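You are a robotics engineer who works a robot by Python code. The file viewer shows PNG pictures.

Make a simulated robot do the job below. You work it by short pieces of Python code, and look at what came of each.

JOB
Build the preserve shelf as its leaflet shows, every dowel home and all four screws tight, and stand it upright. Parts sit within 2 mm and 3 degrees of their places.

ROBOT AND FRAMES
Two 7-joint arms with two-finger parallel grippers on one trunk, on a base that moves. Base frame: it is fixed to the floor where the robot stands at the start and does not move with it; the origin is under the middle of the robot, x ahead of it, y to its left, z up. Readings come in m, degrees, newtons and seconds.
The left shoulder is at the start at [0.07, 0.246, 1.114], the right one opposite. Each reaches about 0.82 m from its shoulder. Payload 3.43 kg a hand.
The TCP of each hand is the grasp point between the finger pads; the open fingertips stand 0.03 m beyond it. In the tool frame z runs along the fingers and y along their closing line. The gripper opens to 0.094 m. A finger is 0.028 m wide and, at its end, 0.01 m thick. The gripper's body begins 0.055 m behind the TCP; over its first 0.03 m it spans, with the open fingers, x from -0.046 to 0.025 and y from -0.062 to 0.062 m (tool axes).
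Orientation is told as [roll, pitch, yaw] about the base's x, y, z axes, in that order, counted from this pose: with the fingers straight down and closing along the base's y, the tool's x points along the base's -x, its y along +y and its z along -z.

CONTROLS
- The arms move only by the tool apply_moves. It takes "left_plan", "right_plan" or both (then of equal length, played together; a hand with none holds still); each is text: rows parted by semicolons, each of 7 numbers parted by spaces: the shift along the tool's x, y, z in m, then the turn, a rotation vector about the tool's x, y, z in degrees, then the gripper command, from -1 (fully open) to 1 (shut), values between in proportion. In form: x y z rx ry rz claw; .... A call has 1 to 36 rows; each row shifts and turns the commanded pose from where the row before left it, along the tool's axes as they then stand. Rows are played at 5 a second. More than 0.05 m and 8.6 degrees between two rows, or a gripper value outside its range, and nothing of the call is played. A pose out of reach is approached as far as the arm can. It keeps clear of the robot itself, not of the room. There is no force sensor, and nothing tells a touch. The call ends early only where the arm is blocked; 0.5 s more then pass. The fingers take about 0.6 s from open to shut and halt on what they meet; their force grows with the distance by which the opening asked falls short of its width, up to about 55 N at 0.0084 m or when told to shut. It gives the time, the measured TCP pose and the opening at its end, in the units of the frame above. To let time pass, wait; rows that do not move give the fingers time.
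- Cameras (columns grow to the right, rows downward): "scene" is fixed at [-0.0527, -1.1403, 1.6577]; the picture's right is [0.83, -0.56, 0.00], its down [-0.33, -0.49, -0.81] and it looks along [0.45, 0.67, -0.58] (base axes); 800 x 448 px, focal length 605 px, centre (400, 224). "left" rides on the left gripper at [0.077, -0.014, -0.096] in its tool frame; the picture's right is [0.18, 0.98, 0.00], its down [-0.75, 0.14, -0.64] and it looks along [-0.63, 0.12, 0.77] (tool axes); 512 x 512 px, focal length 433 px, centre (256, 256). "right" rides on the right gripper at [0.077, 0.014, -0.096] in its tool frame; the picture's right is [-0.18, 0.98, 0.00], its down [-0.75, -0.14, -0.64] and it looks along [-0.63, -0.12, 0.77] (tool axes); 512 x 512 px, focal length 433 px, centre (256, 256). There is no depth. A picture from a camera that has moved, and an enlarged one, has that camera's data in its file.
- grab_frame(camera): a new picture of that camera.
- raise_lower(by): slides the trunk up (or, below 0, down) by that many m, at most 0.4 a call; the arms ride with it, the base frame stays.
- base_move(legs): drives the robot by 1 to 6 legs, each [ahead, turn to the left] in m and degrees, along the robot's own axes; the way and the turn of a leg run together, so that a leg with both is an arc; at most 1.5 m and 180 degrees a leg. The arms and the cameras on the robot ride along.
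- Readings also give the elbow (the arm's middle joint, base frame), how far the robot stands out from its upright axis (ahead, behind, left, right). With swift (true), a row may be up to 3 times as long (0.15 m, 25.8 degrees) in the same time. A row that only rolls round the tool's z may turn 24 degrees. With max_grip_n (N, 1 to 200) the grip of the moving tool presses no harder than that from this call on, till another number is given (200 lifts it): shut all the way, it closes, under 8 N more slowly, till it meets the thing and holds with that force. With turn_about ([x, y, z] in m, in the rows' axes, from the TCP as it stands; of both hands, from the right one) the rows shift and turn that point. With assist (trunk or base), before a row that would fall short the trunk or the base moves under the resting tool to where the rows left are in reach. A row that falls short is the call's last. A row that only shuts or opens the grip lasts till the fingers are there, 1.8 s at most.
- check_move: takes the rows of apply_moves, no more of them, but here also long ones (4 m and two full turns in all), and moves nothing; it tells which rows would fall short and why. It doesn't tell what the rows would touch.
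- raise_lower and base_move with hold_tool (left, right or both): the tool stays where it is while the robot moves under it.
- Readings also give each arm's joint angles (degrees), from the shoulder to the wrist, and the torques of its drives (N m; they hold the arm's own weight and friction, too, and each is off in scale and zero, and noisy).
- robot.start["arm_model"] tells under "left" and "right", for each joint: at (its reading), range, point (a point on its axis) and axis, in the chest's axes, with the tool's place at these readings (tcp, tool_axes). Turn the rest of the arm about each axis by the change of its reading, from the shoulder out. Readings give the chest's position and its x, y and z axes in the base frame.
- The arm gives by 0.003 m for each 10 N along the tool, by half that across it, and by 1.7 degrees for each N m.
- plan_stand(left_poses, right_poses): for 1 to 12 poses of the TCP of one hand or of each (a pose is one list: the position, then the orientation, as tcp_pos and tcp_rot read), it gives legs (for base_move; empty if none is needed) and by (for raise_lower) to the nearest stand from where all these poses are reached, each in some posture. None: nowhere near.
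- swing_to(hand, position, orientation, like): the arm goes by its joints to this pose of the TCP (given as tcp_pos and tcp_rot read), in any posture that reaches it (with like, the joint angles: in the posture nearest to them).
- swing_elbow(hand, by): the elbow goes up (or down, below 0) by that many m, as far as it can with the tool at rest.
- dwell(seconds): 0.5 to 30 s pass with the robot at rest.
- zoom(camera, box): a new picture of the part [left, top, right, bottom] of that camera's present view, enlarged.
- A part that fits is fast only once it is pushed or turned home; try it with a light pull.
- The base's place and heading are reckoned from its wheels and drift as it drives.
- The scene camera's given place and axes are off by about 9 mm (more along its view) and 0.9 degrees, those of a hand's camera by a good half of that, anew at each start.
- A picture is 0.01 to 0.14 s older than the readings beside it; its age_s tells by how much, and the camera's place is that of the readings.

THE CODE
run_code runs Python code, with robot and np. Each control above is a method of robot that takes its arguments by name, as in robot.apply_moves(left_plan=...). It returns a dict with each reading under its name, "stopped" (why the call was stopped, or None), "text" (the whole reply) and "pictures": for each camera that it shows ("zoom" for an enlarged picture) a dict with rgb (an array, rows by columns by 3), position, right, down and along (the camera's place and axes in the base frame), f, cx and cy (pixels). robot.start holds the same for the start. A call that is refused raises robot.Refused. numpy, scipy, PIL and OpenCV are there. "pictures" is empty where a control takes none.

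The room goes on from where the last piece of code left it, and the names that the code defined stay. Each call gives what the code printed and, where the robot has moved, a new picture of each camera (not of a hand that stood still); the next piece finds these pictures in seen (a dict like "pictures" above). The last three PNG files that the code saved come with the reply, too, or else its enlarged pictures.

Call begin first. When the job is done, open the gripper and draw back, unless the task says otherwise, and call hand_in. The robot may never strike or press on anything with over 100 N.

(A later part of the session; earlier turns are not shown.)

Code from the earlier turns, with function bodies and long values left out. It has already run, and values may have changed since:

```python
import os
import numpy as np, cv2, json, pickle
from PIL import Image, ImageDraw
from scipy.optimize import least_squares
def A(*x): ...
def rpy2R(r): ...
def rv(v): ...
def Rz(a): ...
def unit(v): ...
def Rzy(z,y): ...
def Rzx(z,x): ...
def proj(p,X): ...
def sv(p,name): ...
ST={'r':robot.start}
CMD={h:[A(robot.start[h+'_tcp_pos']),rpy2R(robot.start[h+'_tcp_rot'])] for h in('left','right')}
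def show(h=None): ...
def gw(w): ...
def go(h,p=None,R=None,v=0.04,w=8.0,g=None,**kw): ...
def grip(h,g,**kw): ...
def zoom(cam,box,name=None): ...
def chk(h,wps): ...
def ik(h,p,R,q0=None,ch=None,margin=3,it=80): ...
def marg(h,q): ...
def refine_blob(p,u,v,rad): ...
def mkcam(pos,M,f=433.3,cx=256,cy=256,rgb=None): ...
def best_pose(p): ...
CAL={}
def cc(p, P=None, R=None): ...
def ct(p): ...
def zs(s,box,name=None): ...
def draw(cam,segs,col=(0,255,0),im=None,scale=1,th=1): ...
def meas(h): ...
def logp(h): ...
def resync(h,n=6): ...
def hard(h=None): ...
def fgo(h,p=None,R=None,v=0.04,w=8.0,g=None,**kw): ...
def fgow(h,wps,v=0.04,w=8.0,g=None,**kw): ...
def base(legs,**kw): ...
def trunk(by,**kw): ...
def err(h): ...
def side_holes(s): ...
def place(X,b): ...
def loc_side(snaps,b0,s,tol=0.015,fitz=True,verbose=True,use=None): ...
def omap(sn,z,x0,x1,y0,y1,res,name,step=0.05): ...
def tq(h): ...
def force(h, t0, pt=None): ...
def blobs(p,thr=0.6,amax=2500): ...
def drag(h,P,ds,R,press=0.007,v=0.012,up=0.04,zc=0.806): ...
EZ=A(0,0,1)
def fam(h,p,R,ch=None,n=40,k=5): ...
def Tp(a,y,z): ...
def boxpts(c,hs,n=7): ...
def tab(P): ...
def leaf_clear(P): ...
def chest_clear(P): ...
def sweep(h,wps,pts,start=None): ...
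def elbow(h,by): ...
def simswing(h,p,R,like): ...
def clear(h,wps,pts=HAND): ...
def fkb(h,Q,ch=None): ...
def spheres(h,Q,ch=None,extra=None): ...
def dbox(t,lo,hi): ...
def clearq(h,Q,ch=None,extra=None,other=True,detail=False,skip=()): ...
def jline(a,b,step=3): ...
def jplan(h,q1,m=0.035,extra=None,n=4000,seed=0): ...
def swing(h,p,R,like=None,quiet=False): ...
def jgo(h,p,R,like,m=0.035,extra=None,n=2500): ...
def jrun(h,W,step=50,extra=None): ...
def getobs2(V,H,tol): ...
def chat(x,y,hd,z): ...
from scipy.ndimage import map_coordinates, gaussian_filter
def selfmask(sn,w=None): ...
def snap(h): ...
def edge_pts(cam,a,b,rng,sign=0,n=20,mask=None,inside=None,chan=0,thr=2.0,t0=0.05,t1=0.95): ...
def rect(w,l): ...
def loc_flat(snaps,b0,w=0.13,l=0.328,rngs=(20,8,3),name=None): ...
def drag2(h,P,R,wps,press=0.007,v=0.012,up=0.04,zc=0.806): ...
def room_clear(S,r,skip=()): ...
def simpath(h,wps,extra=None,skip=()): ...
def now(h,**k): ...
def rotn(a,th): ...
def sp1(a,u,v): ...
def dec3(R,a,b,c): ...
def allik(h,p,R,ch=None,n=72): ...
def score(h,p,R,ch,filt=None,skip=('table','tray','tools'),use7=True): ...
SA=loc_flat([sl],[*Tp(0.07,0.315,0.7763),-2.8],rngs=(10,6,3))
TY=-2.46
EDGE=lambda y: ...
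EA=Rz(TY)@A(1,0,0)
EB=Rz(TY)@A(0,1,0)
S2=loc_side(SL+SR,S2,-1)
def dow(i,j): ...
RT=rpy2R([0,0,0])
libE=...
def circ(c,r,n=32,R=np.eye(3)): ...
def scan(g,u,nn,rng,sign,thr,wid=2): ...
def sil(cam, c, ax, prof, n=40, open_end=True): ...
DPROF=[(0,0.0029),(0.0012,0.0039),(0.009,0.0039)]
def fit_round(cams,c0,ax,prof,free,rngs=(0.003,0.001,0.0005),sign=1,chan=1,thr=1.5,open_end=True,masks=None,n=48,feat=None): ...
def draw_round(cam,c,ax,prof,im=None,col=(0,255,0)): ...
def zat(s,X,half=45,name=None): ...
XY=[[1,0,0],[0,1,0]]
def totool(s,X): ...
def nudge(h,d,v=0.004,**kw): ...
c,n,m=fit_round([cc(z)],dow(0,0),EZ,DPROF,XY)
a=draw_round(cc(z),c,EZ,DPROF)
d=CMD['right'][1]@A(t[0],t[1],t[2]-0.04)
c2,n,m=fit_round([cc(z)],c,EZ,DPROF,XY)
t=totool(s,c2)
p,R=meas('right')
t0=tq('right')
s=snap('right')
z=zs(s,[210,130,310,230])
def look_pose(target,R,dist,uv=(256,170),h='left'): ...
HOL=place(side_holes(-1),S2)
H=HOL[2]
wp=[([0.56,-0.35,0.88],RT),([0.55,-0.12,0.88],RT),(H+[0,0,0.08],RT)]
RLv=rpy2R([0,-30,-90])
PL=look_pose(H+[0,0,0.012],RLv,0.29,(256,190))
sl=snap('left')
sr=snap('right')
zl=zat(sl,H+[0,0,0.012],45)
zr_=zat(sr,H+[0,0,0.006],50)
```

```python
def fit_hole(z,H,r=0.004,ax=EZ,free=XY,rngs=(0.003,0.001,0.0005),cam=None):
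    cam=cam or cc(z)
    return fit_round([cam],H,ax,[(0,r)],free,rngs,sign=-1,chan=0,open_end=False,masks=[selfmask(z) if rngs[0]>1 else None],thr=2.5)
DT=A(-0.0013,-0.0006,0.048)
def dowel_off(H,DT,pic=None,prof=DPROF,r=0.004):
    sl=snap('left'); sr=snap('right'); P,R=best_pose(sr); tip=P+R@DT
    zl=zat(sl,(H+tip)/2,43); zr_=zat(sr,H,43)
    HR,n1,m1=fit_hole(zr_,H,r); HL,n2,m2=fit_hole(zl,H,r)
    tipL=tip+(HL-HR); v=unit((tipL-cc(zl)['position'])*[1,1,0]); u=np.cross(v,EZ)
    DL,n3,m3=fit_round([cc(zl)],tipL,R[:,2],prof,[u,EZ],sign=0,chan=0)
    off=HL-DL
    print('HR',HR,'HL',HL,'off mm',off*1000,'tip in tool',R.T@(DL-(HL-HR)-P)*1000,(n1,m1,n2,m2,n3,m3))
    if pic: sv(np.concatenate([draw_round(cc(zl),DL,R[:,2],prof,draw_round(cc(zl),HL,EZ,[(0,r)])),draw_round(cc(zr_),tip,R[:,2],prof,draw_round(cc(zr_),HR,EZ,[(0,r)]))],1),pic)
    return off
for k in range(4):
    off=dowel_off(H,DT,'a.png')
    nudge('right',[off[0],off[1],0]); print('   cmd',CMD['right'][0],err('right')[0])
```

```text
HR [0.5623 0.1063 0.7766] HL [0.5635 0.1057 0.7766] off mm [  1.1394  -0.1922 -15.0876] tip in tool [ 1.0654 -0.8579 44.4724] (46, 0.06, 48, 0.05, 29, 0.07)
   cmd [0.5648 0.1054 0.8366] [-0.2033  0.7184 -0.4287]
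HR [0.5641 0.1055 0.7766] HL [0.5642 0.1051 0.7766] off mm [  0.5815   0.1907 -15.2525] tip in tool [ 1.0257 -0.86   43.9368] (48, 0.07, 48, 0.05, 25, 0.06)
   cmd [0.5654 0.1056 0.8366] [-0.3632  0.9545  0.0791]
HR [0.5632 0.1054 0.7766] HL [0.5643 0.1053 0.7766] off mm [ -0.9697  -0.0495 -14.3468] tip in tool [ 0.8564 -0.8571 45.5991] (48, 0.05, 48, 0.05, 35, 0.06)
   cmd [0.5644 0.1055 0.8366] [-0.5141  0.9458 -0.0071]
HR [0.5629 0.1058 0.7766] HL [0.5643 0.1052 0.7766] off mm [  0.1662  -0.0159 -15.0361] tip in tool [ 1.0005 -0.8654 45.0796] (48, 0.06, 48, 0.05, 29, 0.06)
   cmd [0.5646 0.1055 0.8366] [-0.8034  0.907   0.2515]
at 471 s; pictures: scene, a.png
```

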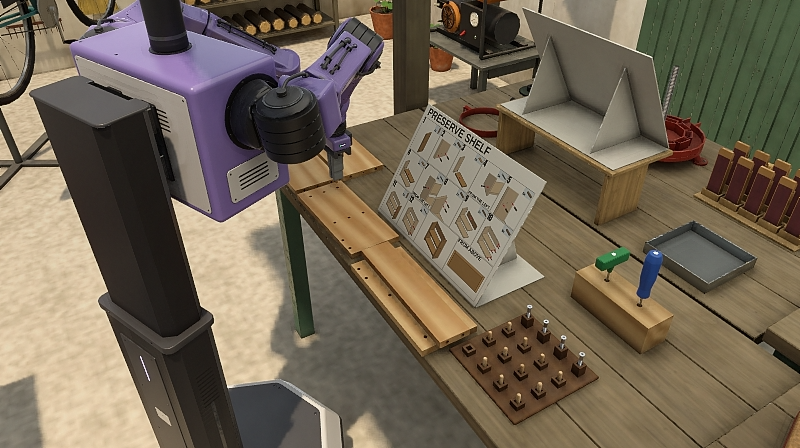

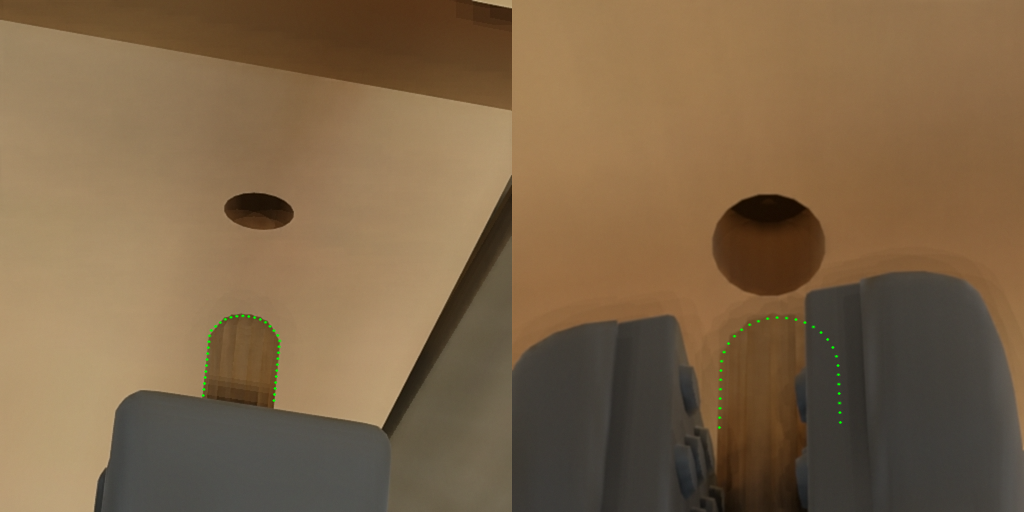

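```python
DT=A(0.001,-0.0008,0.045)
nudge('right',[0,0,-0.008],v=0.003); off=dowel_off(H,DT)
if np.hypot(*off[:2])>0.0004: nudge('right',[off[0]*.7,off[1]*.7,0]); off=dowel_off(H,DT)
z0=CMD['right'][0][2]+off[2]; print('touch z',z0)
nudge('right',[0,0,off[2]+0.002],v=0.002); t0=tq('right')
for k in range(7):
    nudge('right',[0,0,-0.002],v=0.001); e=err('right')[0]; F=force('right',t0)[0]; print(round((z0-CMD['right'][0][2])*1000,1),e,F)
    if F[2]>20: break
sl=snap('left'); zat(sl,H+[0,0,0.005],43,'a.png')
```

```text
HR [0.5634 0.1059 0.7766] HL [0.5643 0.1053 0.7766] off mm [ 0.5982 -0.4263 -6.8652] tip in tool [ 1.1341 -0.8144 44.912 ] (27, 0.03, 48, 0.05, 35, 0.06)
HR [0.5634 0.1056 0.7766] HL [0.5643 0.1052 0.7766] off mm [ 0.4007  0.4338 -6.3115] tip in tool [ 1.0617 -0.807  45.0869] (25, 0.03, 48, 0.05, 35, 0.07)
touch z 0.8222849017627915
0.0 [-0.8626  1.2303  0.1103] [-0.7 -0.8  0.8]
2.0 [-0.2701  0.4829 -0.8627] [-0.8 -1.5  0.2]
4.0 [-0.3256  0.6872  0.5076] [-0.2 -1.3  2.4]
6.0 [-0.24    0.6058  1.9532] [1.3 0.4 1.4]
8.0 [-0.1679  1.1235  3.3631] [-0.2 -2.6  5.9]
10.0 [-0.9499  0.7676  4.0097] [-0.5 -2.   8.2]
12.0 [-0.7537  1.0098  5.3402] [ 0.1 -2.1 10.1]
at 479 s; pictures: scene, right, a.png
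```

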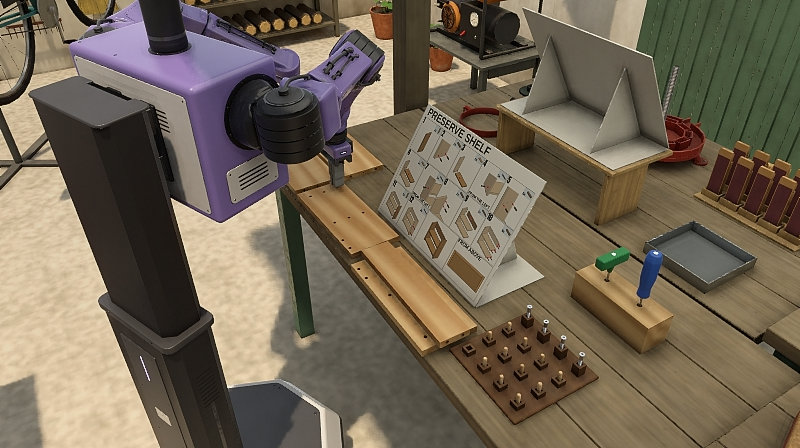

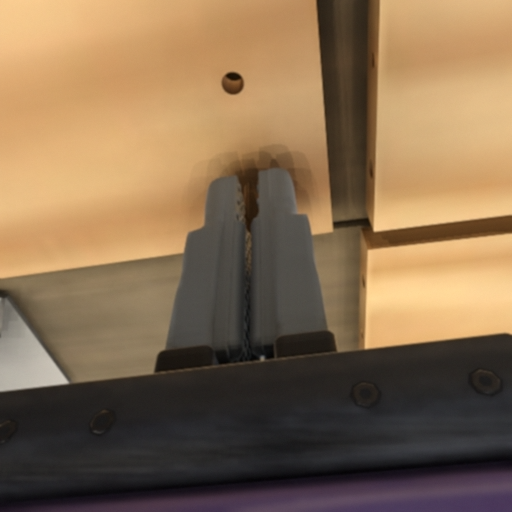

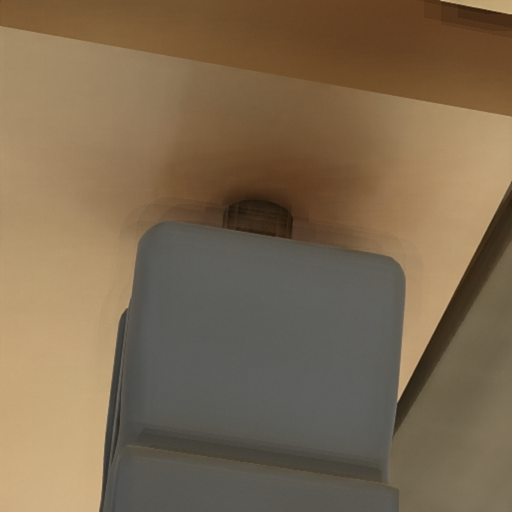

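```python
def push(h,z0,t0,n,step=0.002,fmax=35,tol=0.03):
    for k in range(n):
        nudge(h,[0,0,-step],v=0.001,tol=tol); e=err(h)[0]; F=force(h,t0)[0]; c=(z0-CMD[h][0][2])*1000
        print('cmd %.1f depth %.1f'%(c,c-e[2]),e.round(1),F)
        if F[2]>fmax: break
push('right',z0,t0,7)
sl=snap('left'); zat(sl,H+[0,0,0.005],43,'a.png')
```

```text
cmd 14.0 depth 8.1 [-0.4  0.4  5.9] [-1.  -3.1 13.1]
cmd 16.0 depth 7.8 [-0.7  0.8  8.2] [-0.1 -2.5 14.7]
cmd 18.0 depth 10.1 [-0.   0.8  7.9] [-0.7 -3.  17.1]
cmd 20.0 depth 10.7 [0.1 0.5 9.3] [-1.1 -3.3 19. ]
cmd 22.0 depth 11.7 [-0.1  0.9 10.3] [-1.4 -3.1 21.1]
cmd 24.0 depth 11.7 [-0.4  1.2 12.3] [-1.  -3.4 26.5]
cmd 26.0 depth 13.5 [-0.4  0.1 12.5] [-2.2 -6.1 28.6]
at 484 s; pictures: scene, right, a.png
```

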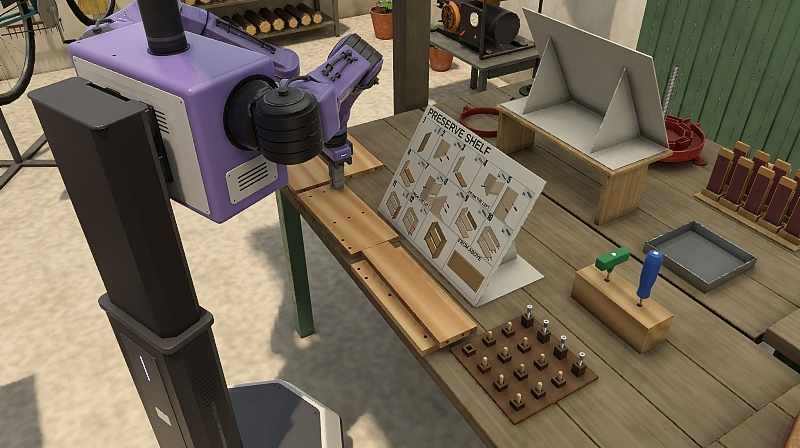

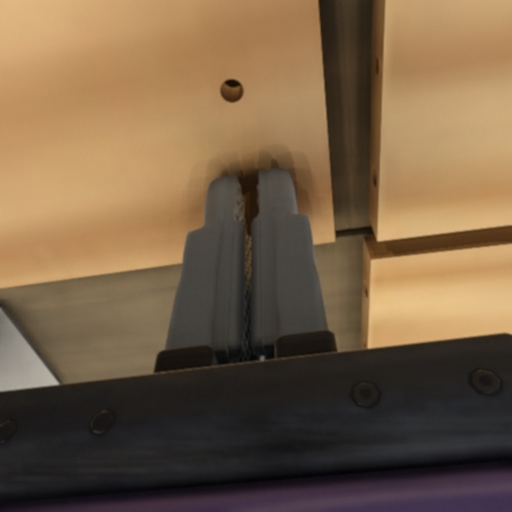

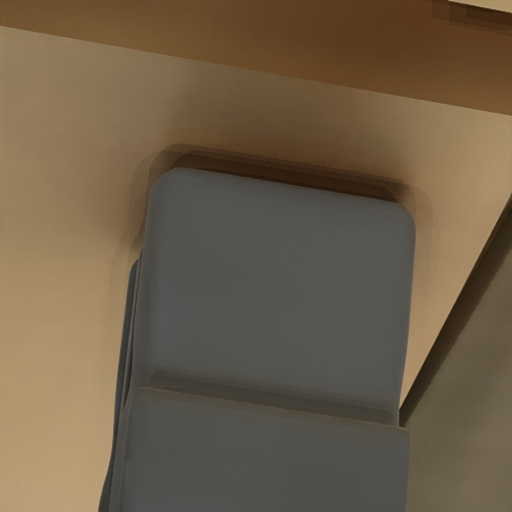

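```python
def unload(h,keep=0.001):
    go(h,[CMD[h][0][0],CMD[h][0][1],meas(h)[0][2]-keep],None,v=0.003,tol=0.03)
def dowel_height(H,h='left',guess=0.018,pic=None,other=None):
    s=snap(h); z=zat(s,H+[0,0,guess/2],43); cam=cc(z); v=unit((H-cam['position'])*[1,1,0]); u=np.cross(v,EZ)
    c,n,m=fit_round([cam],H+[0,0,guess],EZ,DPROF,[u,EZ],sign=0,chan=0)
    if pic: sv(draw_round(cam,c,EZ,DPROF),pic)
    print('dowel top',(c-H)*1000,n,m); return c[2]-H[2]
unload('right'); grip('right',gw(0.025)); nudge('right',[0,0,0.05],v=0.01)
HL=A(0.5643,0.1052,0.7766); dowel_height(HL,pic='a.png')
```

```text
dowel top [ 0.0001  0.     18.7088] 35 0.07
at 487 s; pictures: scene, right, a.png
```

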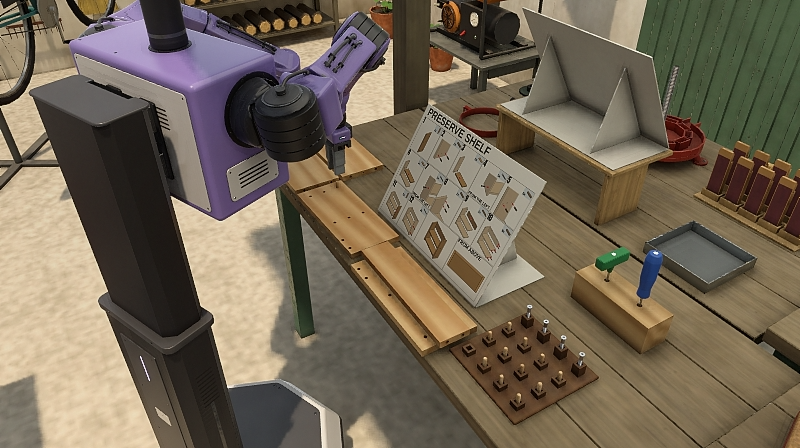

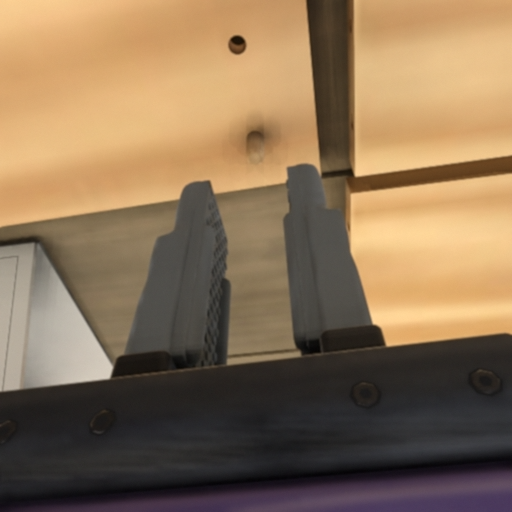

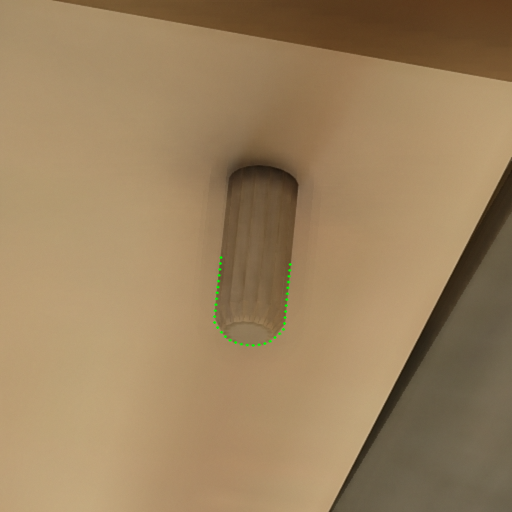

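```python
libF=r'''
def cc(p,P=None,R=None):
    if P is None: P,R=p['fix'] if 'fix' in p else best_pose(p)
    c,M=CAL[p['h']]; return mkcam(P+R@c,R@M,p['f'],p['cx'],p['cy'],p['rgb'])
def anchor(s,Hs,sp=0.001,sr=0.08,tol=6,verbose=False):
    # shift the snap's pose so that known holes fall where they are seen
    s.pop('fix',None); P,R=best_pose(s); cam=cc(s); obs=[]; B=np.array(blobs(s)).reshape(-1,3)
    for H in Hs:
        if not len(B) or (H-cam['position'])@cam['along']<0.03: continue
        d=np.linalg.norm(B[:,:2]-proj(cam,H),axis=1); k=d.argmin()
        if d[k]<tol:
            c=refine_blob(s,B[k,0],B[k,1],np.sqrt(B[k,2]/np.pi))
            if c: obs.append((H,A(c)))
    if not obs: print('no anchor'); return s
    f=lambda x:np.r_[np.concatenate([proj(cc(s,P+x[:3]*1e-3,rv(x[3:])@R),H)-c for H,c in obs])/0.15,x[:3]*1e-3/sp,x[3:]/sr]
    r=least_squares(f,np.zeros(6),loss='soft_l1',f_scale=2); s['fix']=(P+r.x[:3]*1e-3,rv(r.x[3:])@R)
    if verbose: print('anchor',len(obs),r.x.round(2))
    return s
def dowel_height(H,refs,h='left',guess=0.018,pic=None):
    s=anchor(snap(h),refs); z=zat(s,H+[0,0,guess/2],43); cam=cc(z); v=unit((H-cam['position'])*[1,1,0]); u=np.cross(v,EZ)
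    c,n,m=fit_round([cam],H+[0,0,guess],EZ,DPROF,[u,EZ],sign=0,chan=0)
    if pic: sv(draw_round(cam,c,EZ,DPROF),pic)
    print('dowel top mm',((c-H)*1000).round(2),n,m); return c[2]-H[2]
def press_top(h,X,F=45,pre=0.004):
    # press with the shut fingertips on the point X
    grip(h,1); go(h,A(X)+[0,0,0.0295+pre],None,v=0.008); t0=tq(h); z0=X[2]+0.0295
    go(h,A(X)+[0,0,0.0295-0.008],None,v=0.002)
    for k in range(12):
        f=force(h,t0)[0]; e=err(h)[0]
        if f[2]>F-3 or e[2]>F/2.3: break
        nudge(h,[0,0,-min(0.005,max(0.001,(F-f[2])/2600))],v=0.002,tol=0.03)
    print('pressed',f,'tip z-X',round((meas(h)[0][2]-z0)*1000,1),e.round(1))
    go(h,A(X)+[0,0,0.0295+0.004],None,v=0.005,tol=0.03)
'''
open('libF.py','w').write(libF); exec(libF)
print(dowel_height(HOL[2],HOL))
press_top('right',HOL[2]+[0.001,0,0.0187]); print(ST['r']['right_width']); nudge('right',[0,0,0.03],v=0.02)
print(dowel_height(HOL[2],HOL,pic='a.png'))
```

```text
dowel top mm [ 0.36  0.04 18.77] 35 0.06
0.018774024096990916
pressed [ -6.5 -11.6  42.8] tip z-X 0.1 [-2.   0.2 17.6]
0.0
dowel top mm [ 0.35  0.04 18.7 ] 35 0.06
0.018704398758261687
at 495 s; pictures: scene, right, a.png
```

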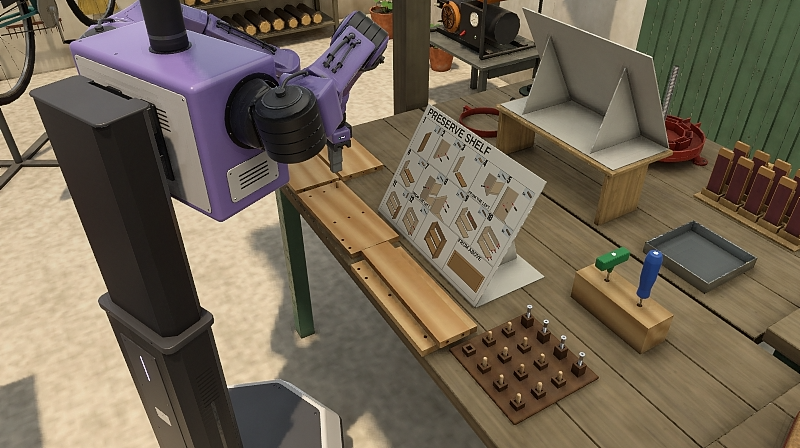

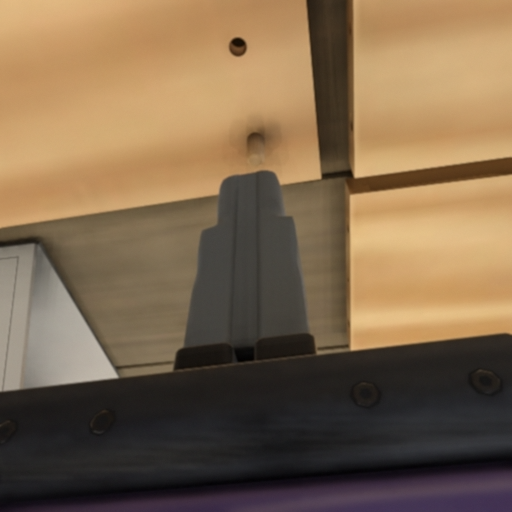

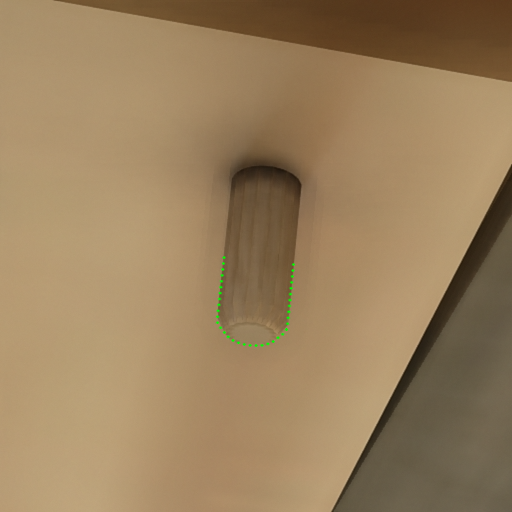

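```python
libG=r'''
ZD=0.796
def dow(i,j): return A(0.5955,-0.5945,ZD)+Rz(-2.6)@A((i-2)*0.048,-(j-1)*0.048,0)
def pick_round(c,prof,zin,R=None,wide=0.022,pic=None,feat=None,sign=1):
    R=RT if R is None else R
    fgo('right',c+[0,0,0.056],R,g=gw(wide),v=0.025); s=snap('right'); z=zat(s,c,45)
    c,n,m=fit_round([cc(z)],c,EZ,prof,XY,feat=feat,sign=sign)
    if pic: sv(draw_round(cc(z),c,EZ,prof),pic)
    if n<18 or m>0.25: raise RuntimeError('poor fit %d %.2f'%(n,m))
    for zt in (0.046,0.04):
        t=totool(s,c); nudge('right',R@A(t[0],t[1]+0.0005,t[2]-zt))
        s=snap('right'); z=zat(s,c,45); c2,n,m=fit_round([cc(z)],c,EZ,prof,XY,rngs=(0.0015,0.0006),feat=feat,sign=sign)
        if np.linalg.norm(c2-c)>0.002: raise RuntimeError('fit jumped')
        c=c2
    t=totool(s,c); nudge('right',R@A(t[0]*.7,(t[1]+0.0005)*.7,t[2]-zin),v=0.006)
    grip('right',1,max_grip_n=200); go('right'); w=ST['r']['right_width']; print('picked at',c,'t',(t*1000).round(1),'w',w)
    return c,w
def pick_dowel(i,j,zin=0.019):
    c,w=pick_round(dow(i,j),DPROF,zin,pic='pick.png')
    if not 0.004<w<0.0085: raise RuntimeError('bad grip')
    nudge('right',[0,0,0.02],v=0.005); go('right',[CMD['right'][0][0],CMD['right'][0][1],0.88],None,v=0.02)
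def dowel_off(H,DT,pic=None,prof=DPROF,r=0.004,rngs=(0.003,0.001,0.0005),sign=0):
    sl=snap('left'); sr=snap('right'); P,R=best_pose(sr); tip=P+R@DT
    zl=zat(sl,(H+tip)/2,43); zr_=zat(sr,H,43)
    HR,n1,m1=fit_hole(zr_,H,r,rngs=rngs); HL,n2,m2=fit_hole(zl,H,r,rngs=rngs)
    tipL=tip+(HL-HR); v=unit((tipL-cc(zl)['position'])*[1,1,0]); u=np.cross(v,EZ)
    DL,n3,m3=fit_round([cc(zl)],tipL,R[:,2],prof,[u,EZ],sign=sign,chan=0,rngs=(0.0035,0.001,0.0005))
    off=HL-DL; T=R.T@(DL-(HL-HR)-P)
    print(' off',(off*1000).round(2),'HR-HL',((HR-HL)*1000).round(1),'tip',(T*1000).round(1),(n1,m1,n2,m2,n3,m3))
    if pic:
        dh=lambda z,Hc,im:draw(cc(z),[circ(Hc,r)],im=im)
        sv(np.concatenate([dh(zl,HL,draw_round(cc(zl),DL,R[:,2],prof)),dh(zr_,HR,draw_round(cc(zr_),tip,R[:,2],prof))],1),pic)
    if max(m1,m2,m3)>0.22 or min(n1,n2)<18 or n3<14 or np.linalg.norm(HR-HL)>0.003: raise RuntimeError('poor fit')
    return off,T
def align(H,DT,tol=0.00045,pic='al.png',**kw):
    off,T=dowel_off(H,DT,pic,**kw); DT=A(T[0],DT[1],T[2])
    nudge('right',[off[0],off[1],off[2]+0.008],v=0.003)
    for k in range(6):
        off,T=dowel_off(H,DT,pic,**kw)
        if np.hypot(*off[:2])<tol: break
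        nudge('right',[off[0]*.6,off[1]*.6,0])
    if np.hypot(*off[:2])>0.0009: raise RuntimeError('not aligned')
    return off,DT
def seat(off,depth,F=30,h='right'):
    z0=CMD[h][0][2]+off[2]; nudge(h,[0,0,off[2]+0.002],v=0.002); t0=tq(h); zt=z0+err(h)[0][2]*0.0005
    nudge(h,[0,0,-0.008],v=0.001); d=zt-meas(h)[0][2]; print(' entry depth %.1f'%(d*1000),force(h,t0)[0])
    if d<0.0022: nudge(h,[0,0,0.012],v=0.003); raise RuntimeError('did not enter')
    for k in range(12):
        f=force(h,t0)[0]; e=err(h)[0]; d=zt-meas(h)[0][2]
        if f[2]>F or e[2]>F/2.2 or d>depth: break
        nudge(h,[0,0,-0.004],v=0.001,tol=0.03)
    print(' depth %.1f'%(d*1000),f,e.round(1))
    unload(h); grip(h,gw(0.02)); nudge(h,[0,0,0.045],v=0.01)
'''
open('libG.py','w').write(libG); exec(libG)
def to_tray(): fgow('right',[([CMD['right'][0][0],CMD['right'][0][1],max(0.88,CMD['right'][0][2])],None),([0.55,-0.12,0.88],RT),([0.57,-0.35,0.88],RT),([0.55,-0.52,0.88],RT)])
def from_tray(H,R=None):
    R=RT if R is None else R
    fgow('right',[([0.57,-0.35,0.88],RT),([0.55,-0.15,0.88],R),(A(H[0],H[1],0.88),R)]); fgo('right',H+[0,0,0.061],R,v=0.012)
to_tray(); pick_dowel(0,1)
H=HOL[0]; PL=look_pose(H+[0,0,0.012],RLv,0.29,(256,190)); fgo('left',PL,RLv)
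from_tray(H); print(now('right'))
off,DT=align(H,A(0,-0.0008,0.047))
```

```text
picked at [ 0.4972 -0.5893  0.796 ] t [ 1.1 -0.5 40.3] w 0.0062
Traceback (most recent call last):
  File "code91", line 63, in <module>
    from_tray(H); print(now('right'))
    ~~~~~~~~~^^^
  File "code91", line 60, in from_tray
    fgow('right',[([0.57,-0.35,0.88],RT),([0.55,-0.15,0.88],R),(A(H[0],H[1],0.88),R)]); fgo('right',H+[0,0,0.061],R,v=0.012)
    ~~~~^^^^^^^^^^^^^^^^^^^^^^^^^^^^^^^^^^^^^^^^^^^^^^^^^^^^^^^^^^^^^^^^^^^^^^^^^^^^^^
RuntimeError: right hand would fall short: row 3 (row 3: the arm would meet the robot's body; short by 0.219 m and 0.0 degrees; another posture of the arm reaches the last pose; with assist the robot looks for a place from which the rows are in reach)
at 509 s; pictures: scene, right, left, pick.png
```

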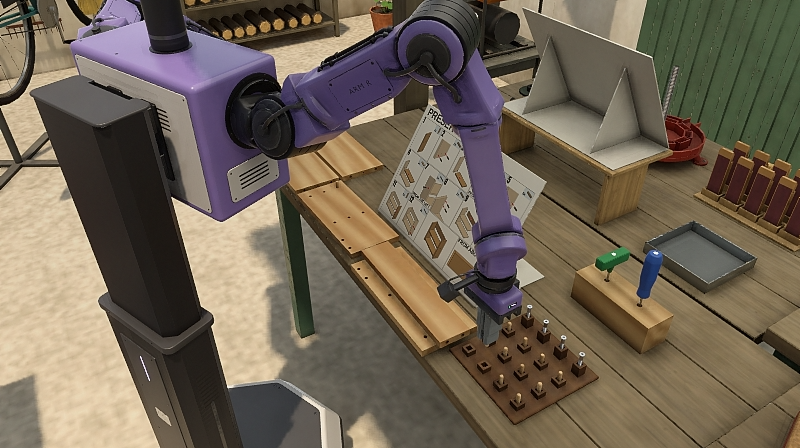

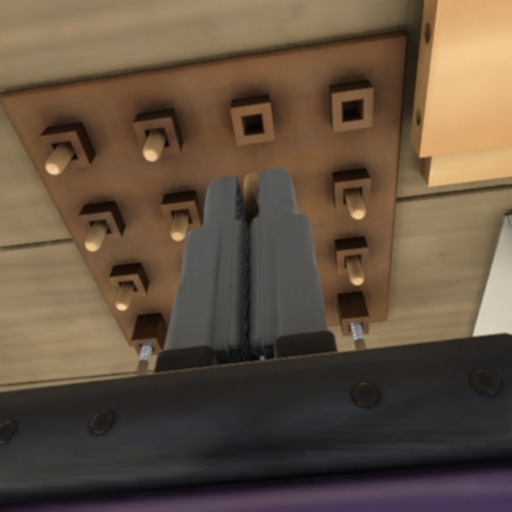

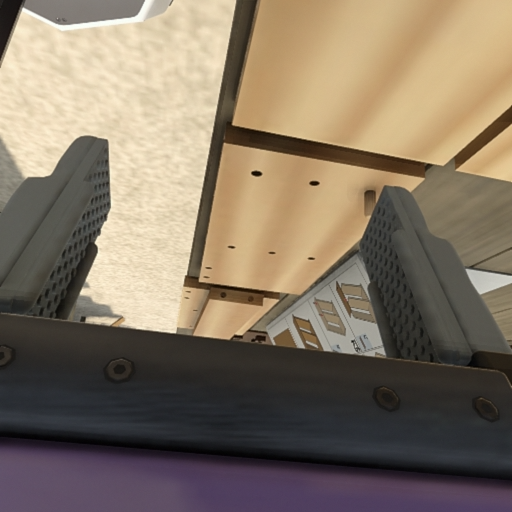

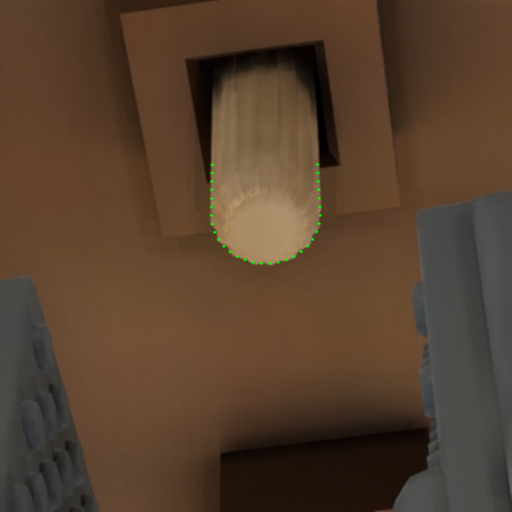

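```python
fgow('right',[([0.57,-0.35,0.88],RT),([0.55,-0.15,0.88],RT)]); show('right'); print(now('right'))
for wp in ([(A(H[0],H[1],0.88),RT)],[([0.56,0.05,0.87],RT),(A(H[0],H[1],0.85),RT)],[([0.56,0.05,0.87],rpy2R([0,0,20])),(A(H[0],H[1],0.85),rpy2R([0,0,20]))]):
    print(chk('right',wp)[:150])
```

```text
right [ 0.5468 -0.1493  0.8776] [0.3, 0.0, -0.2] w 0.0062 q [132.7, -11.9, 8.1, 121.7, 15.5, -11.4, 25.2] tq [12.39, 2.48, -0.36, -2.43, 0.0, 0.09, 0.0]
{'leaflet': 0.074, 'table': 0.066, 'tray': 0.299, 'tools': 0.37, 'post': 0.593, 'riser': 0.417, 'bench': 0.695, 'chest': 0.078, 'col': 0.123, 'other': 0.285}
every row is in reach
every row is in reach
every row is in reach
at 513 s; pictures: scene, right
```

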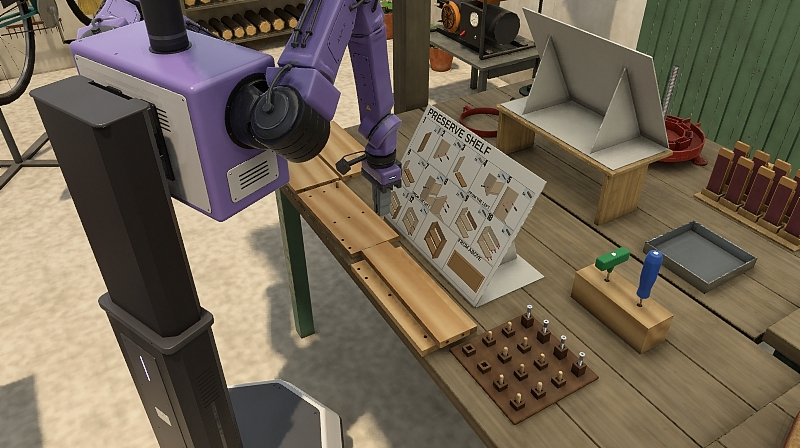

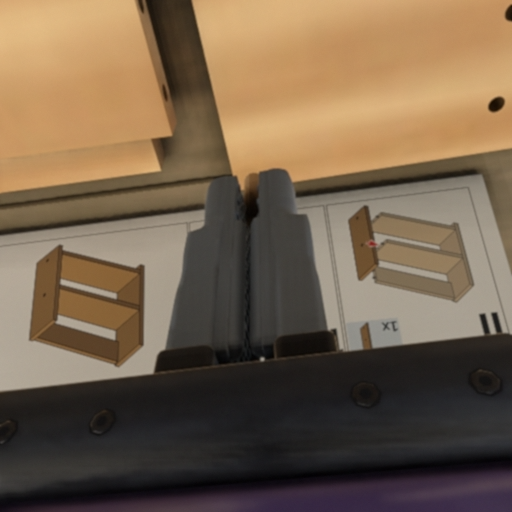

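```python
def legs(h,wps,**k):
    for p,R in wps: fgo(h,p,R,**k)
def to_tray(): legs('right',[([CMD['right'][0][0],CMD['right'][0][1],max(0.88,CMD['right'][0][2])],None),([0.55,-0.12,0.88],RT),([0.57,-0.35,0.88],RT),([0.55,-0.52,0.88],RT)])
def from_tray(H,R=None):
    R=RT if R is None else R
    legs('right',[([0.57,-0.35,0.88],RT),([0.55,-0.15,0.88],R),(A(H[0],H[1],0.88),R)]); fgo('right',H+[0,0,0.061],R,v=0.012)
fgo('right',A(H[0],H[1],0.88),RT); fgo('right',H+[0,0,0.061],RT,v=0.012); print(now('right'))
off,DT=align(H,A(0,-0.0008,0.047))
```

```text
{'leaflet': 0.118, 'table': 0.026, 'tray': 0.442, 'tools': 0.474, 'post': 0.472, 'riser': 0.443, 'bench': 0.685, 'chest': 0.076, 'col': 0.147, 'other': 0.032}
 off [ -0.08   0.5  -12.12] HR-HL [-0.3 -0.2  0. ] tip [-0.  -0.8 49.4] (48, 0.06, 48, 0.06, 35, 0.05)
 off [ 0.6   0.26 -8.3 ] HR-HL [ 0.2 -0.2  0. ] tip [ 0.1 -0.8 49.1] (31, 0.02, 48, 0.06, 35, 0.06)
 off [ 0.1   0.4  -7.89] HR-HL [ 0.2 -0.1  0. ] tip [-0.1 -0.8 49.4] (32, 0.02, 48, 0.06, 35, 0.06)
at 519 s; pictures: scene, right, al.png
```

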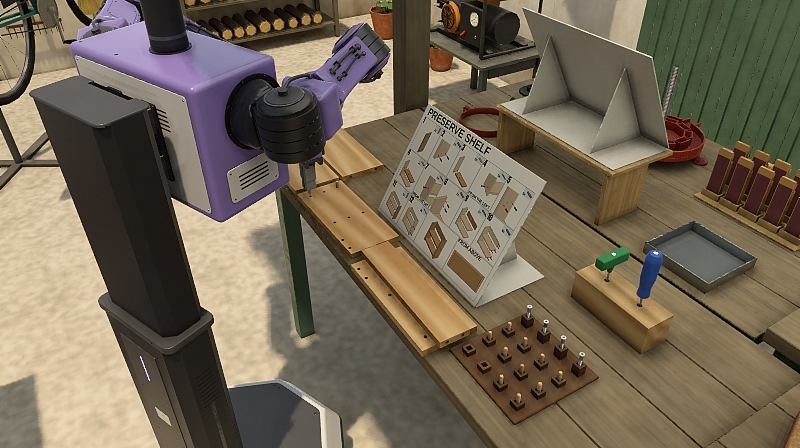

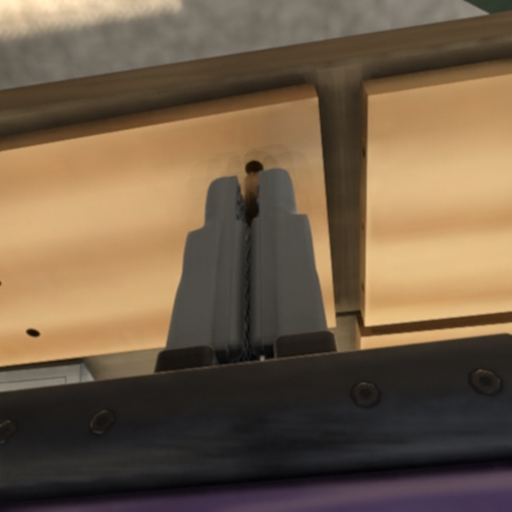

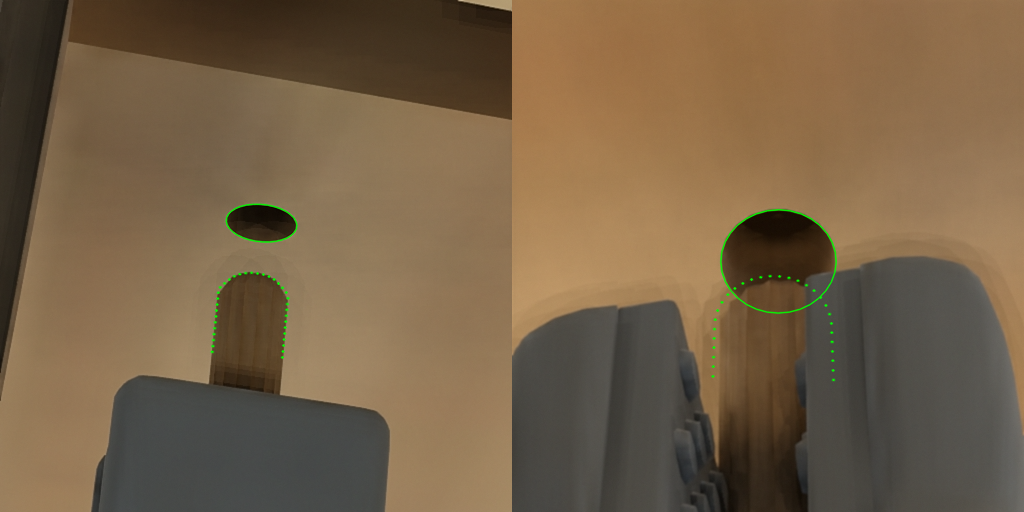

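```python
seat(off,0.0125)
h0=dowel_height(H,HOL); press_top('right',H+[0,0,h0],F=40); nudge('right',[0,0,0.03],v=0.02); dowel_height(H,HOL,pic='a.png')
```

```text
entry depth 5.1 [ 1.4  3.6 -2. ]
 depth 15.9 [ 1.6  1.3 13.2] [0.7 0.7 6.7]
dowel top mm [ 0.21  0.02 17.62] 35 0.05
STOPPED: stopped in row 2 (right hand): the arm was blocked; the commanded pose is now the measured one
['stopped in row 2 (right hand): the arm was blocked; the commanded pose is now the measured one']
left [0.467  0.2348 0.8806] [0.1, -30.2, -90.0] w 0.094 q [100.7, 54.5, 46.0, 100.2, -36.7, -56.4, -76.5] tq [11.9, -0.23, 9.11, -1.1, 0.59, -0.03, 0.01]
right [0.4869 0.1084 0.8219] [0.3, -0.1, -0.2] w 0.005 q [94.8, -13.6, 46.3, 76.8, -56.6, -56.2, 117.0] tq [14.55, 0.32, 5.57, -2.96, -0.07, 0.19, 0.0]
Traceback (most recent call last):
  File "code94", line 3, in <module>
    h0=dowel_height(H,HOL); press_top('right',H+[0,0,h0],F=40); nudge('right',[0,0,0.03],v=0.02); dowel_height(H,HOL,pic='a.png')
                            ~~~~~~~~~^^^^^^^^^^^^^^^^^^^^^^^^^
RuntimeError: move fell short or is off
at 535 s; pictures: scene, right, 850_zoom.png
```

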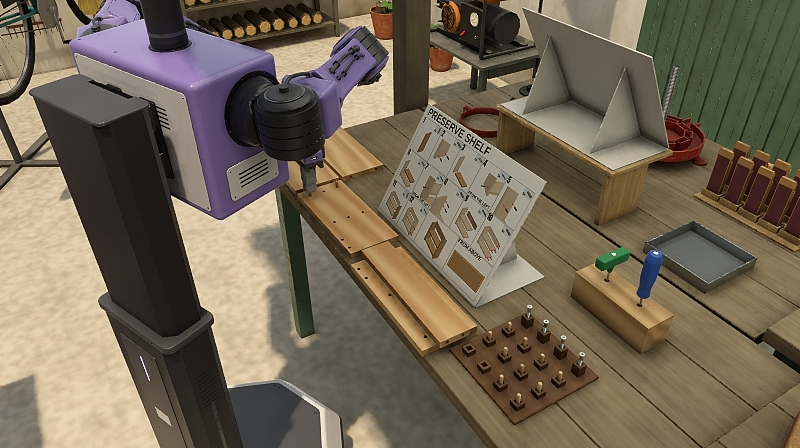

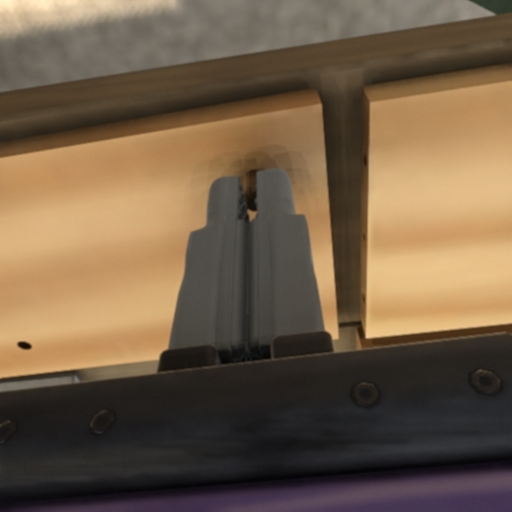

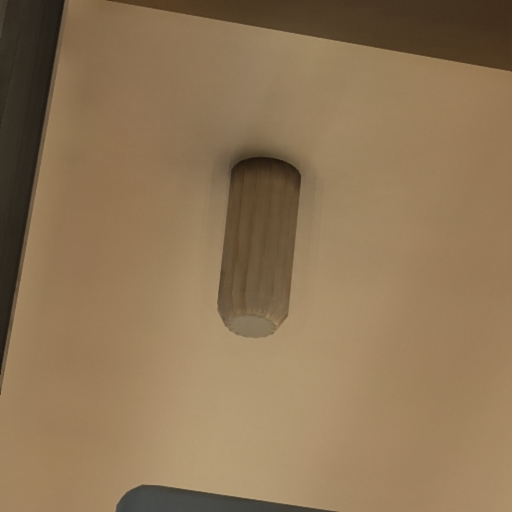

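```python
hard('right'); grip('right',gw(0.02)); nudge('right',[0,0,0.06],v=0.01); logp('right')
fgo('right',[0.54,-0.06,0.9],RT)
ims=[]
for H_ in (HOL[0],HOL[2]):
    Rv=rpy2R([0,-40,-90]); fgo('left',look_pose(H_+[0,0,0.012],Rv,0.22,(256,150)),Rv) if look_pose(H_+[0,0,0.012],Rv,0.22,(256,150))[2]>0.83 else fgo('left',look_pose(H_+[0,0,0.012],RLv,0.24,(256,190)),RLv)
    dowel_height(H_,HOL,pic='t.png'); ims.append(np.array(Image.open('t.png')))
    s=snap('left'); loc_side([s],S2,-1)
sv(np.concatenate(ims,1),'a.png'); os.remove('t.png')
```

```text
dowel top mm [ 0.02  0.   16.76] 31 0.05
code12:16: RuntimeWarning: invalid value encountered in scalar divide
  return x0+(w*X).sum()/w.sum()+.5,y0+(w*Y).sum()/w.sum()+.5
side [ 0.5223 -0.0118  0.7774 -0.9327] n 2 rms 0.0
dowel top mm [ 0.51  0.05 17.43] 35 0.12
side [ 0.5219 -0.0145  0.7766 -0.9829] n 1 rms 0.0
at 541 s; pictures: scene, right, left, a.png
```

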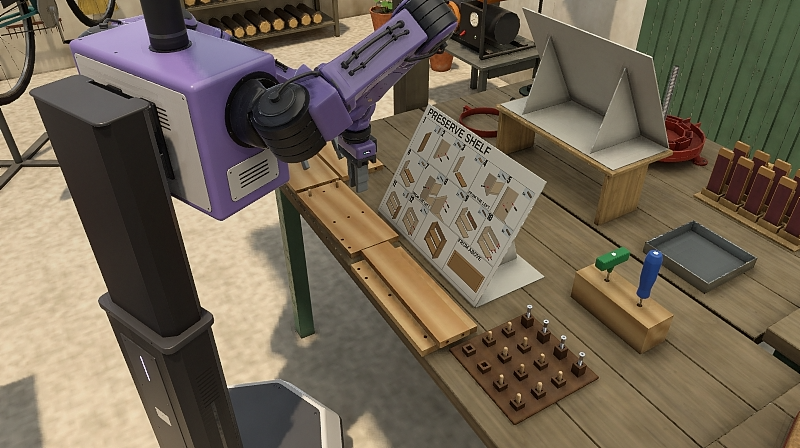

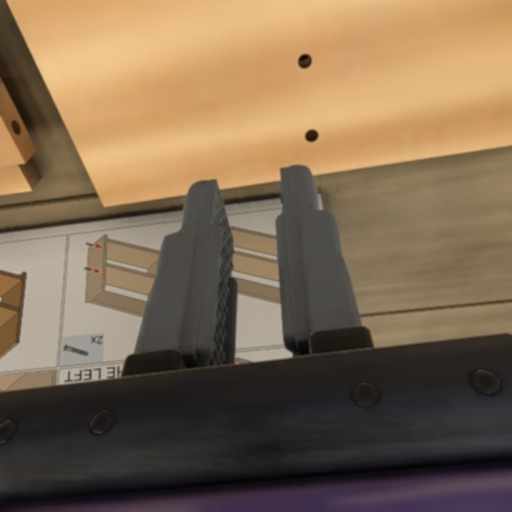

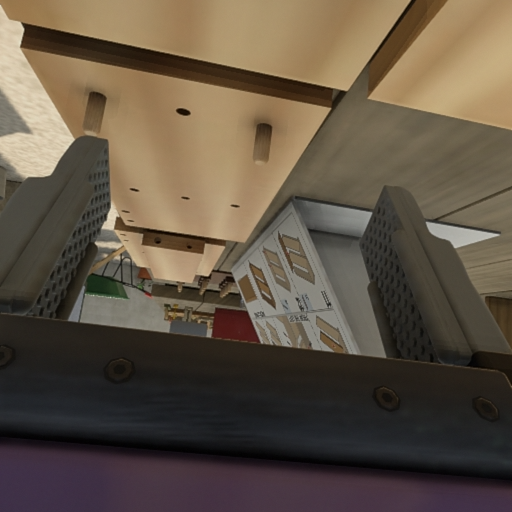

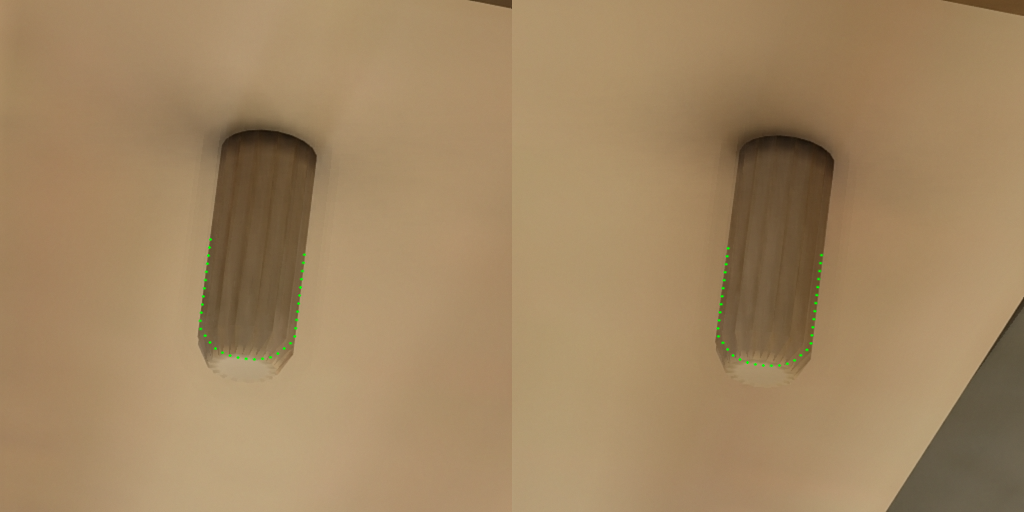

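```python
fgo('left',[0.55,0.3,0.93],rpy2R([0,0,-45])); grip('left',-1)
fgo('left',[0.53,0.33,0.98],rpy2R([0,22,-10])); sl=snap('left')
SA=loc_flat([sl],SA+[-0.002,0.002,0,0.47],rngs=(8,5,3)); print(tab(SA[:3]))
omap(sl,0.760,0.42,0.6,0.1,0.5,0.0004,'a.png')
CU=Rzx(EA,EZ); CD=Rzx(EA,-EZ); CL=Rzx(EA,EB); CR=Rzx(EA,-EB)
def best(h,p,R,k=1):
    Q=allik(h,p,R); out=[]
    if not len(Q): print('none'); return
    s=np.minimum(marg(h,Q).min(1),clearq(h,Q,other=False,skip=('table',))*500)
    for nm,m in [('s- w-',(Q[:,1]<90)&(Q[:,5]<0)),('s- w+',(Q[:,1]<90)&(Q[:,5]>0)),('s+ w-',(Q[:,1]>90)&(Q[:,5]<0)),('s+ w+',(Q[:,1]>90)&(Q[:,5]>0))]:
        if m.any(): j=np.where(m)[0][s[m].argmax()]; print('   ',nm,Q[j].round(),round(s[j]))
for nm,p,R in [('pick',[0.42,0.315,0.768],CL),('up',[0.5,0.3,0.95],CU),('ins1',[0.51,0.106,0.95],CU),('ins2',[0.51,-0.034,0.95],CU),('mid',[0.51,0.1,1.0],CL),('down',[0.51,0.1,0.93],CD)]:
    print(nm); best('left',p,R)
```

```text
flat [ 0.5332  0.316   0.7763 -1.8985] n [ 0 12  6 17] med 0.29
[0.0717 0.3193 0.7763]
pick
    s- w- [ 29.  60.  80.  82. 101. -77.  97.] 62
    s- w+ [  35.   59.   71.   82. -120.   81. -129.] 43
    s+ w- [160. 138. -24.  82.  38. -48. 110.] 9
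    s+ w+ [ 165.  132.  -34.   82. -155.   52. -104.] 5
up
    s- w- [ 18.  76. 117. 116. 105. -45. -21.] 28
    s- w+ [ 18.  76. 117. 116. -99.  45. 136.] 28
    s+ w- [157. 130.  -9. 116.  57. -13. -11.] 13
    s+ w+ [ 158.  126.  -13.  116. -119.   17.  153.] 12
ins1
    s- w- [  2.  46. 125. 124. 121. -45. -70.] 20
    s- w+ [ 99.  12.  22. 124. -72. 125. 105.] 20
    s+ w- [168. 143. -40. 124. 115. -31. -80.] 2
    s+ w+ [168. 143. -40. 124. -81.  31.  84.] 2
ins2
    s- w- [ 21.  28.  96. 116. 134. -73. -70.] 27
    s- w+ [ 75.  10.  48. 116. -75. 121.  78.] 28
mid
    s- w- [ 112.    2.   20.  132. -150. -128.  113.] 12
    s- w+ [ 112.    2.   20.  132.  -62.  128. -159.] 12
    s+ w- [167. 144. -38. 132. 132. -33.  -9.] 3
    s+ w+ [167. 144. -38. 132. -64.  33. 154.] 3
down
    s- w- [  3.  45. 122. 120. 117. -46. 115.] 24
    s- w+ [ 95.  10.  22. 120. -73. 126. -76.] 24
    s+ w- [169. 144. -43. 120. 108. -32. 106.] 1
    s+ w+ [169. 144. -43. 120. -88.  32. -90.] 1
at 545 s; pictures: scene, left, a.png
```

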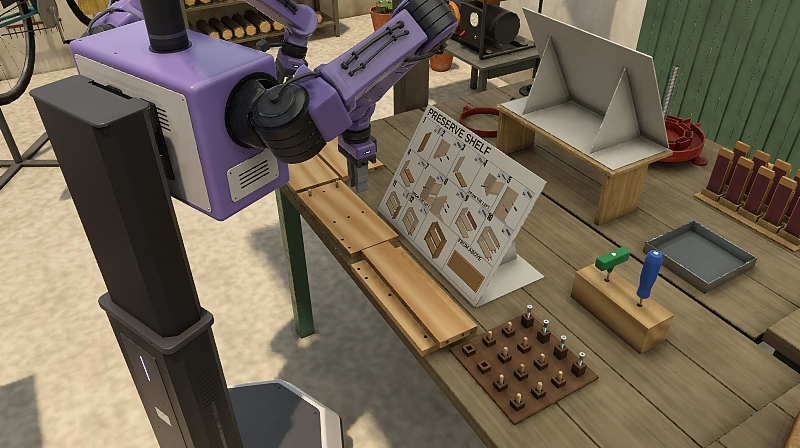

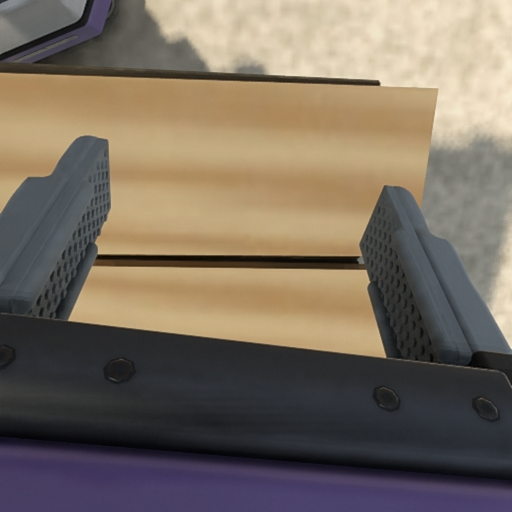

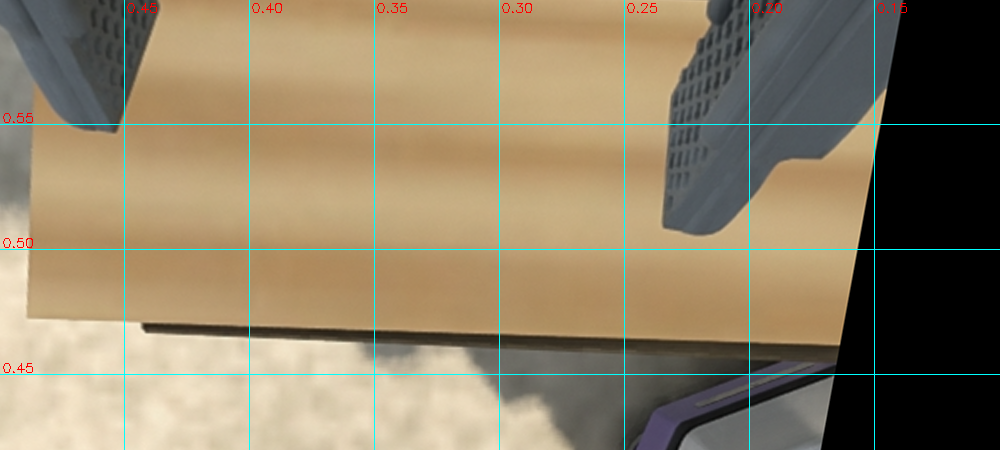

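```python
trunk(0.03)
R=rpy2R([0,0,TY]); fgo('left',[0.55,0.32,0.9],R); resync('left',2)
e=Tp(0.018,0.316,0); P=A(SA[0]+0.025,SA[1]); d=e[:2]-SA[:2]
drag2('left',P,R,[[P[0]+d[0]-0.006,P[1]+d[1],-0.5]])
fgo('left',[0.5,0.34,0.98],rpy2R([0,25,-10])); sl=snap('left')
SA=loc_flat([sl],[e[0],e[1],0.7763,-2.3],rngs=(12,5,3),name='a.png'); print(tab(SA[:3]))
fgo('left',[0.4,0.48,0.98],rpy2R([0,0,0])); show('left')
q1,e=ik('left',[0.32,0.42,0.84],CL,[29,60,80,90,101,-77,97],margin=8); print(q1,e)
W,good=jplan('left',q1,m=0.07,n=2000); print(np.round(W),good)
```

```text
chest [0.1295, -0.1221, 1.2538]
resync left [-0.0566 -0.145   0.1507] [ 0.1114  0.02   -0.0442]
press [-0.  -0.5 13.6] [0.6278 0.5126 6.1449]
 drag [ 2.7095 -1.2592  6.6036] [104.5, 16.3, 10.5, 85.0, -30.5, -26.9, 5.1]
flat [ 0.4789  0.3151  0.7763 -2.7387] n [ 0 12  0  6] med 0.06
[0.0175 0.3161 0.7763]
left [0.4013 0.4787 0.9793] [-0.1, -0.3, 0.1] w 0.094 q [142.8, 43.2, -7.1, 96.9, -29.7, -49.8, -8.2] tq [10.6, -8.2, 5.17, -5.13, 0.08, -0.01, 0.0]
[ 26.5753  77.1607  78.2317  83.9112  96.4196 -87.9043 115.3884] 8.060075066251531e-05
plan clear 0.085 want 0.07 tcp box [0.32 0.42 0.84] [0.4  0.48 0.98]
[[143.  43.  -7.  97. -30. -50.  -8.]
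 [144.  76. -11.  93.   4. -45.  23.]
 [120.  81.   0.  92.  46. -48.  45.]
 [ 93.  80.  20.  88.  65. -62.  71.]
 [ 67.  85.  43.  96.  88. -60.  88.]
 [ 27.  77.  78.  84.  96. -88. 115.]] True
at 557 s; pictures: scene, right, left, a.png
```

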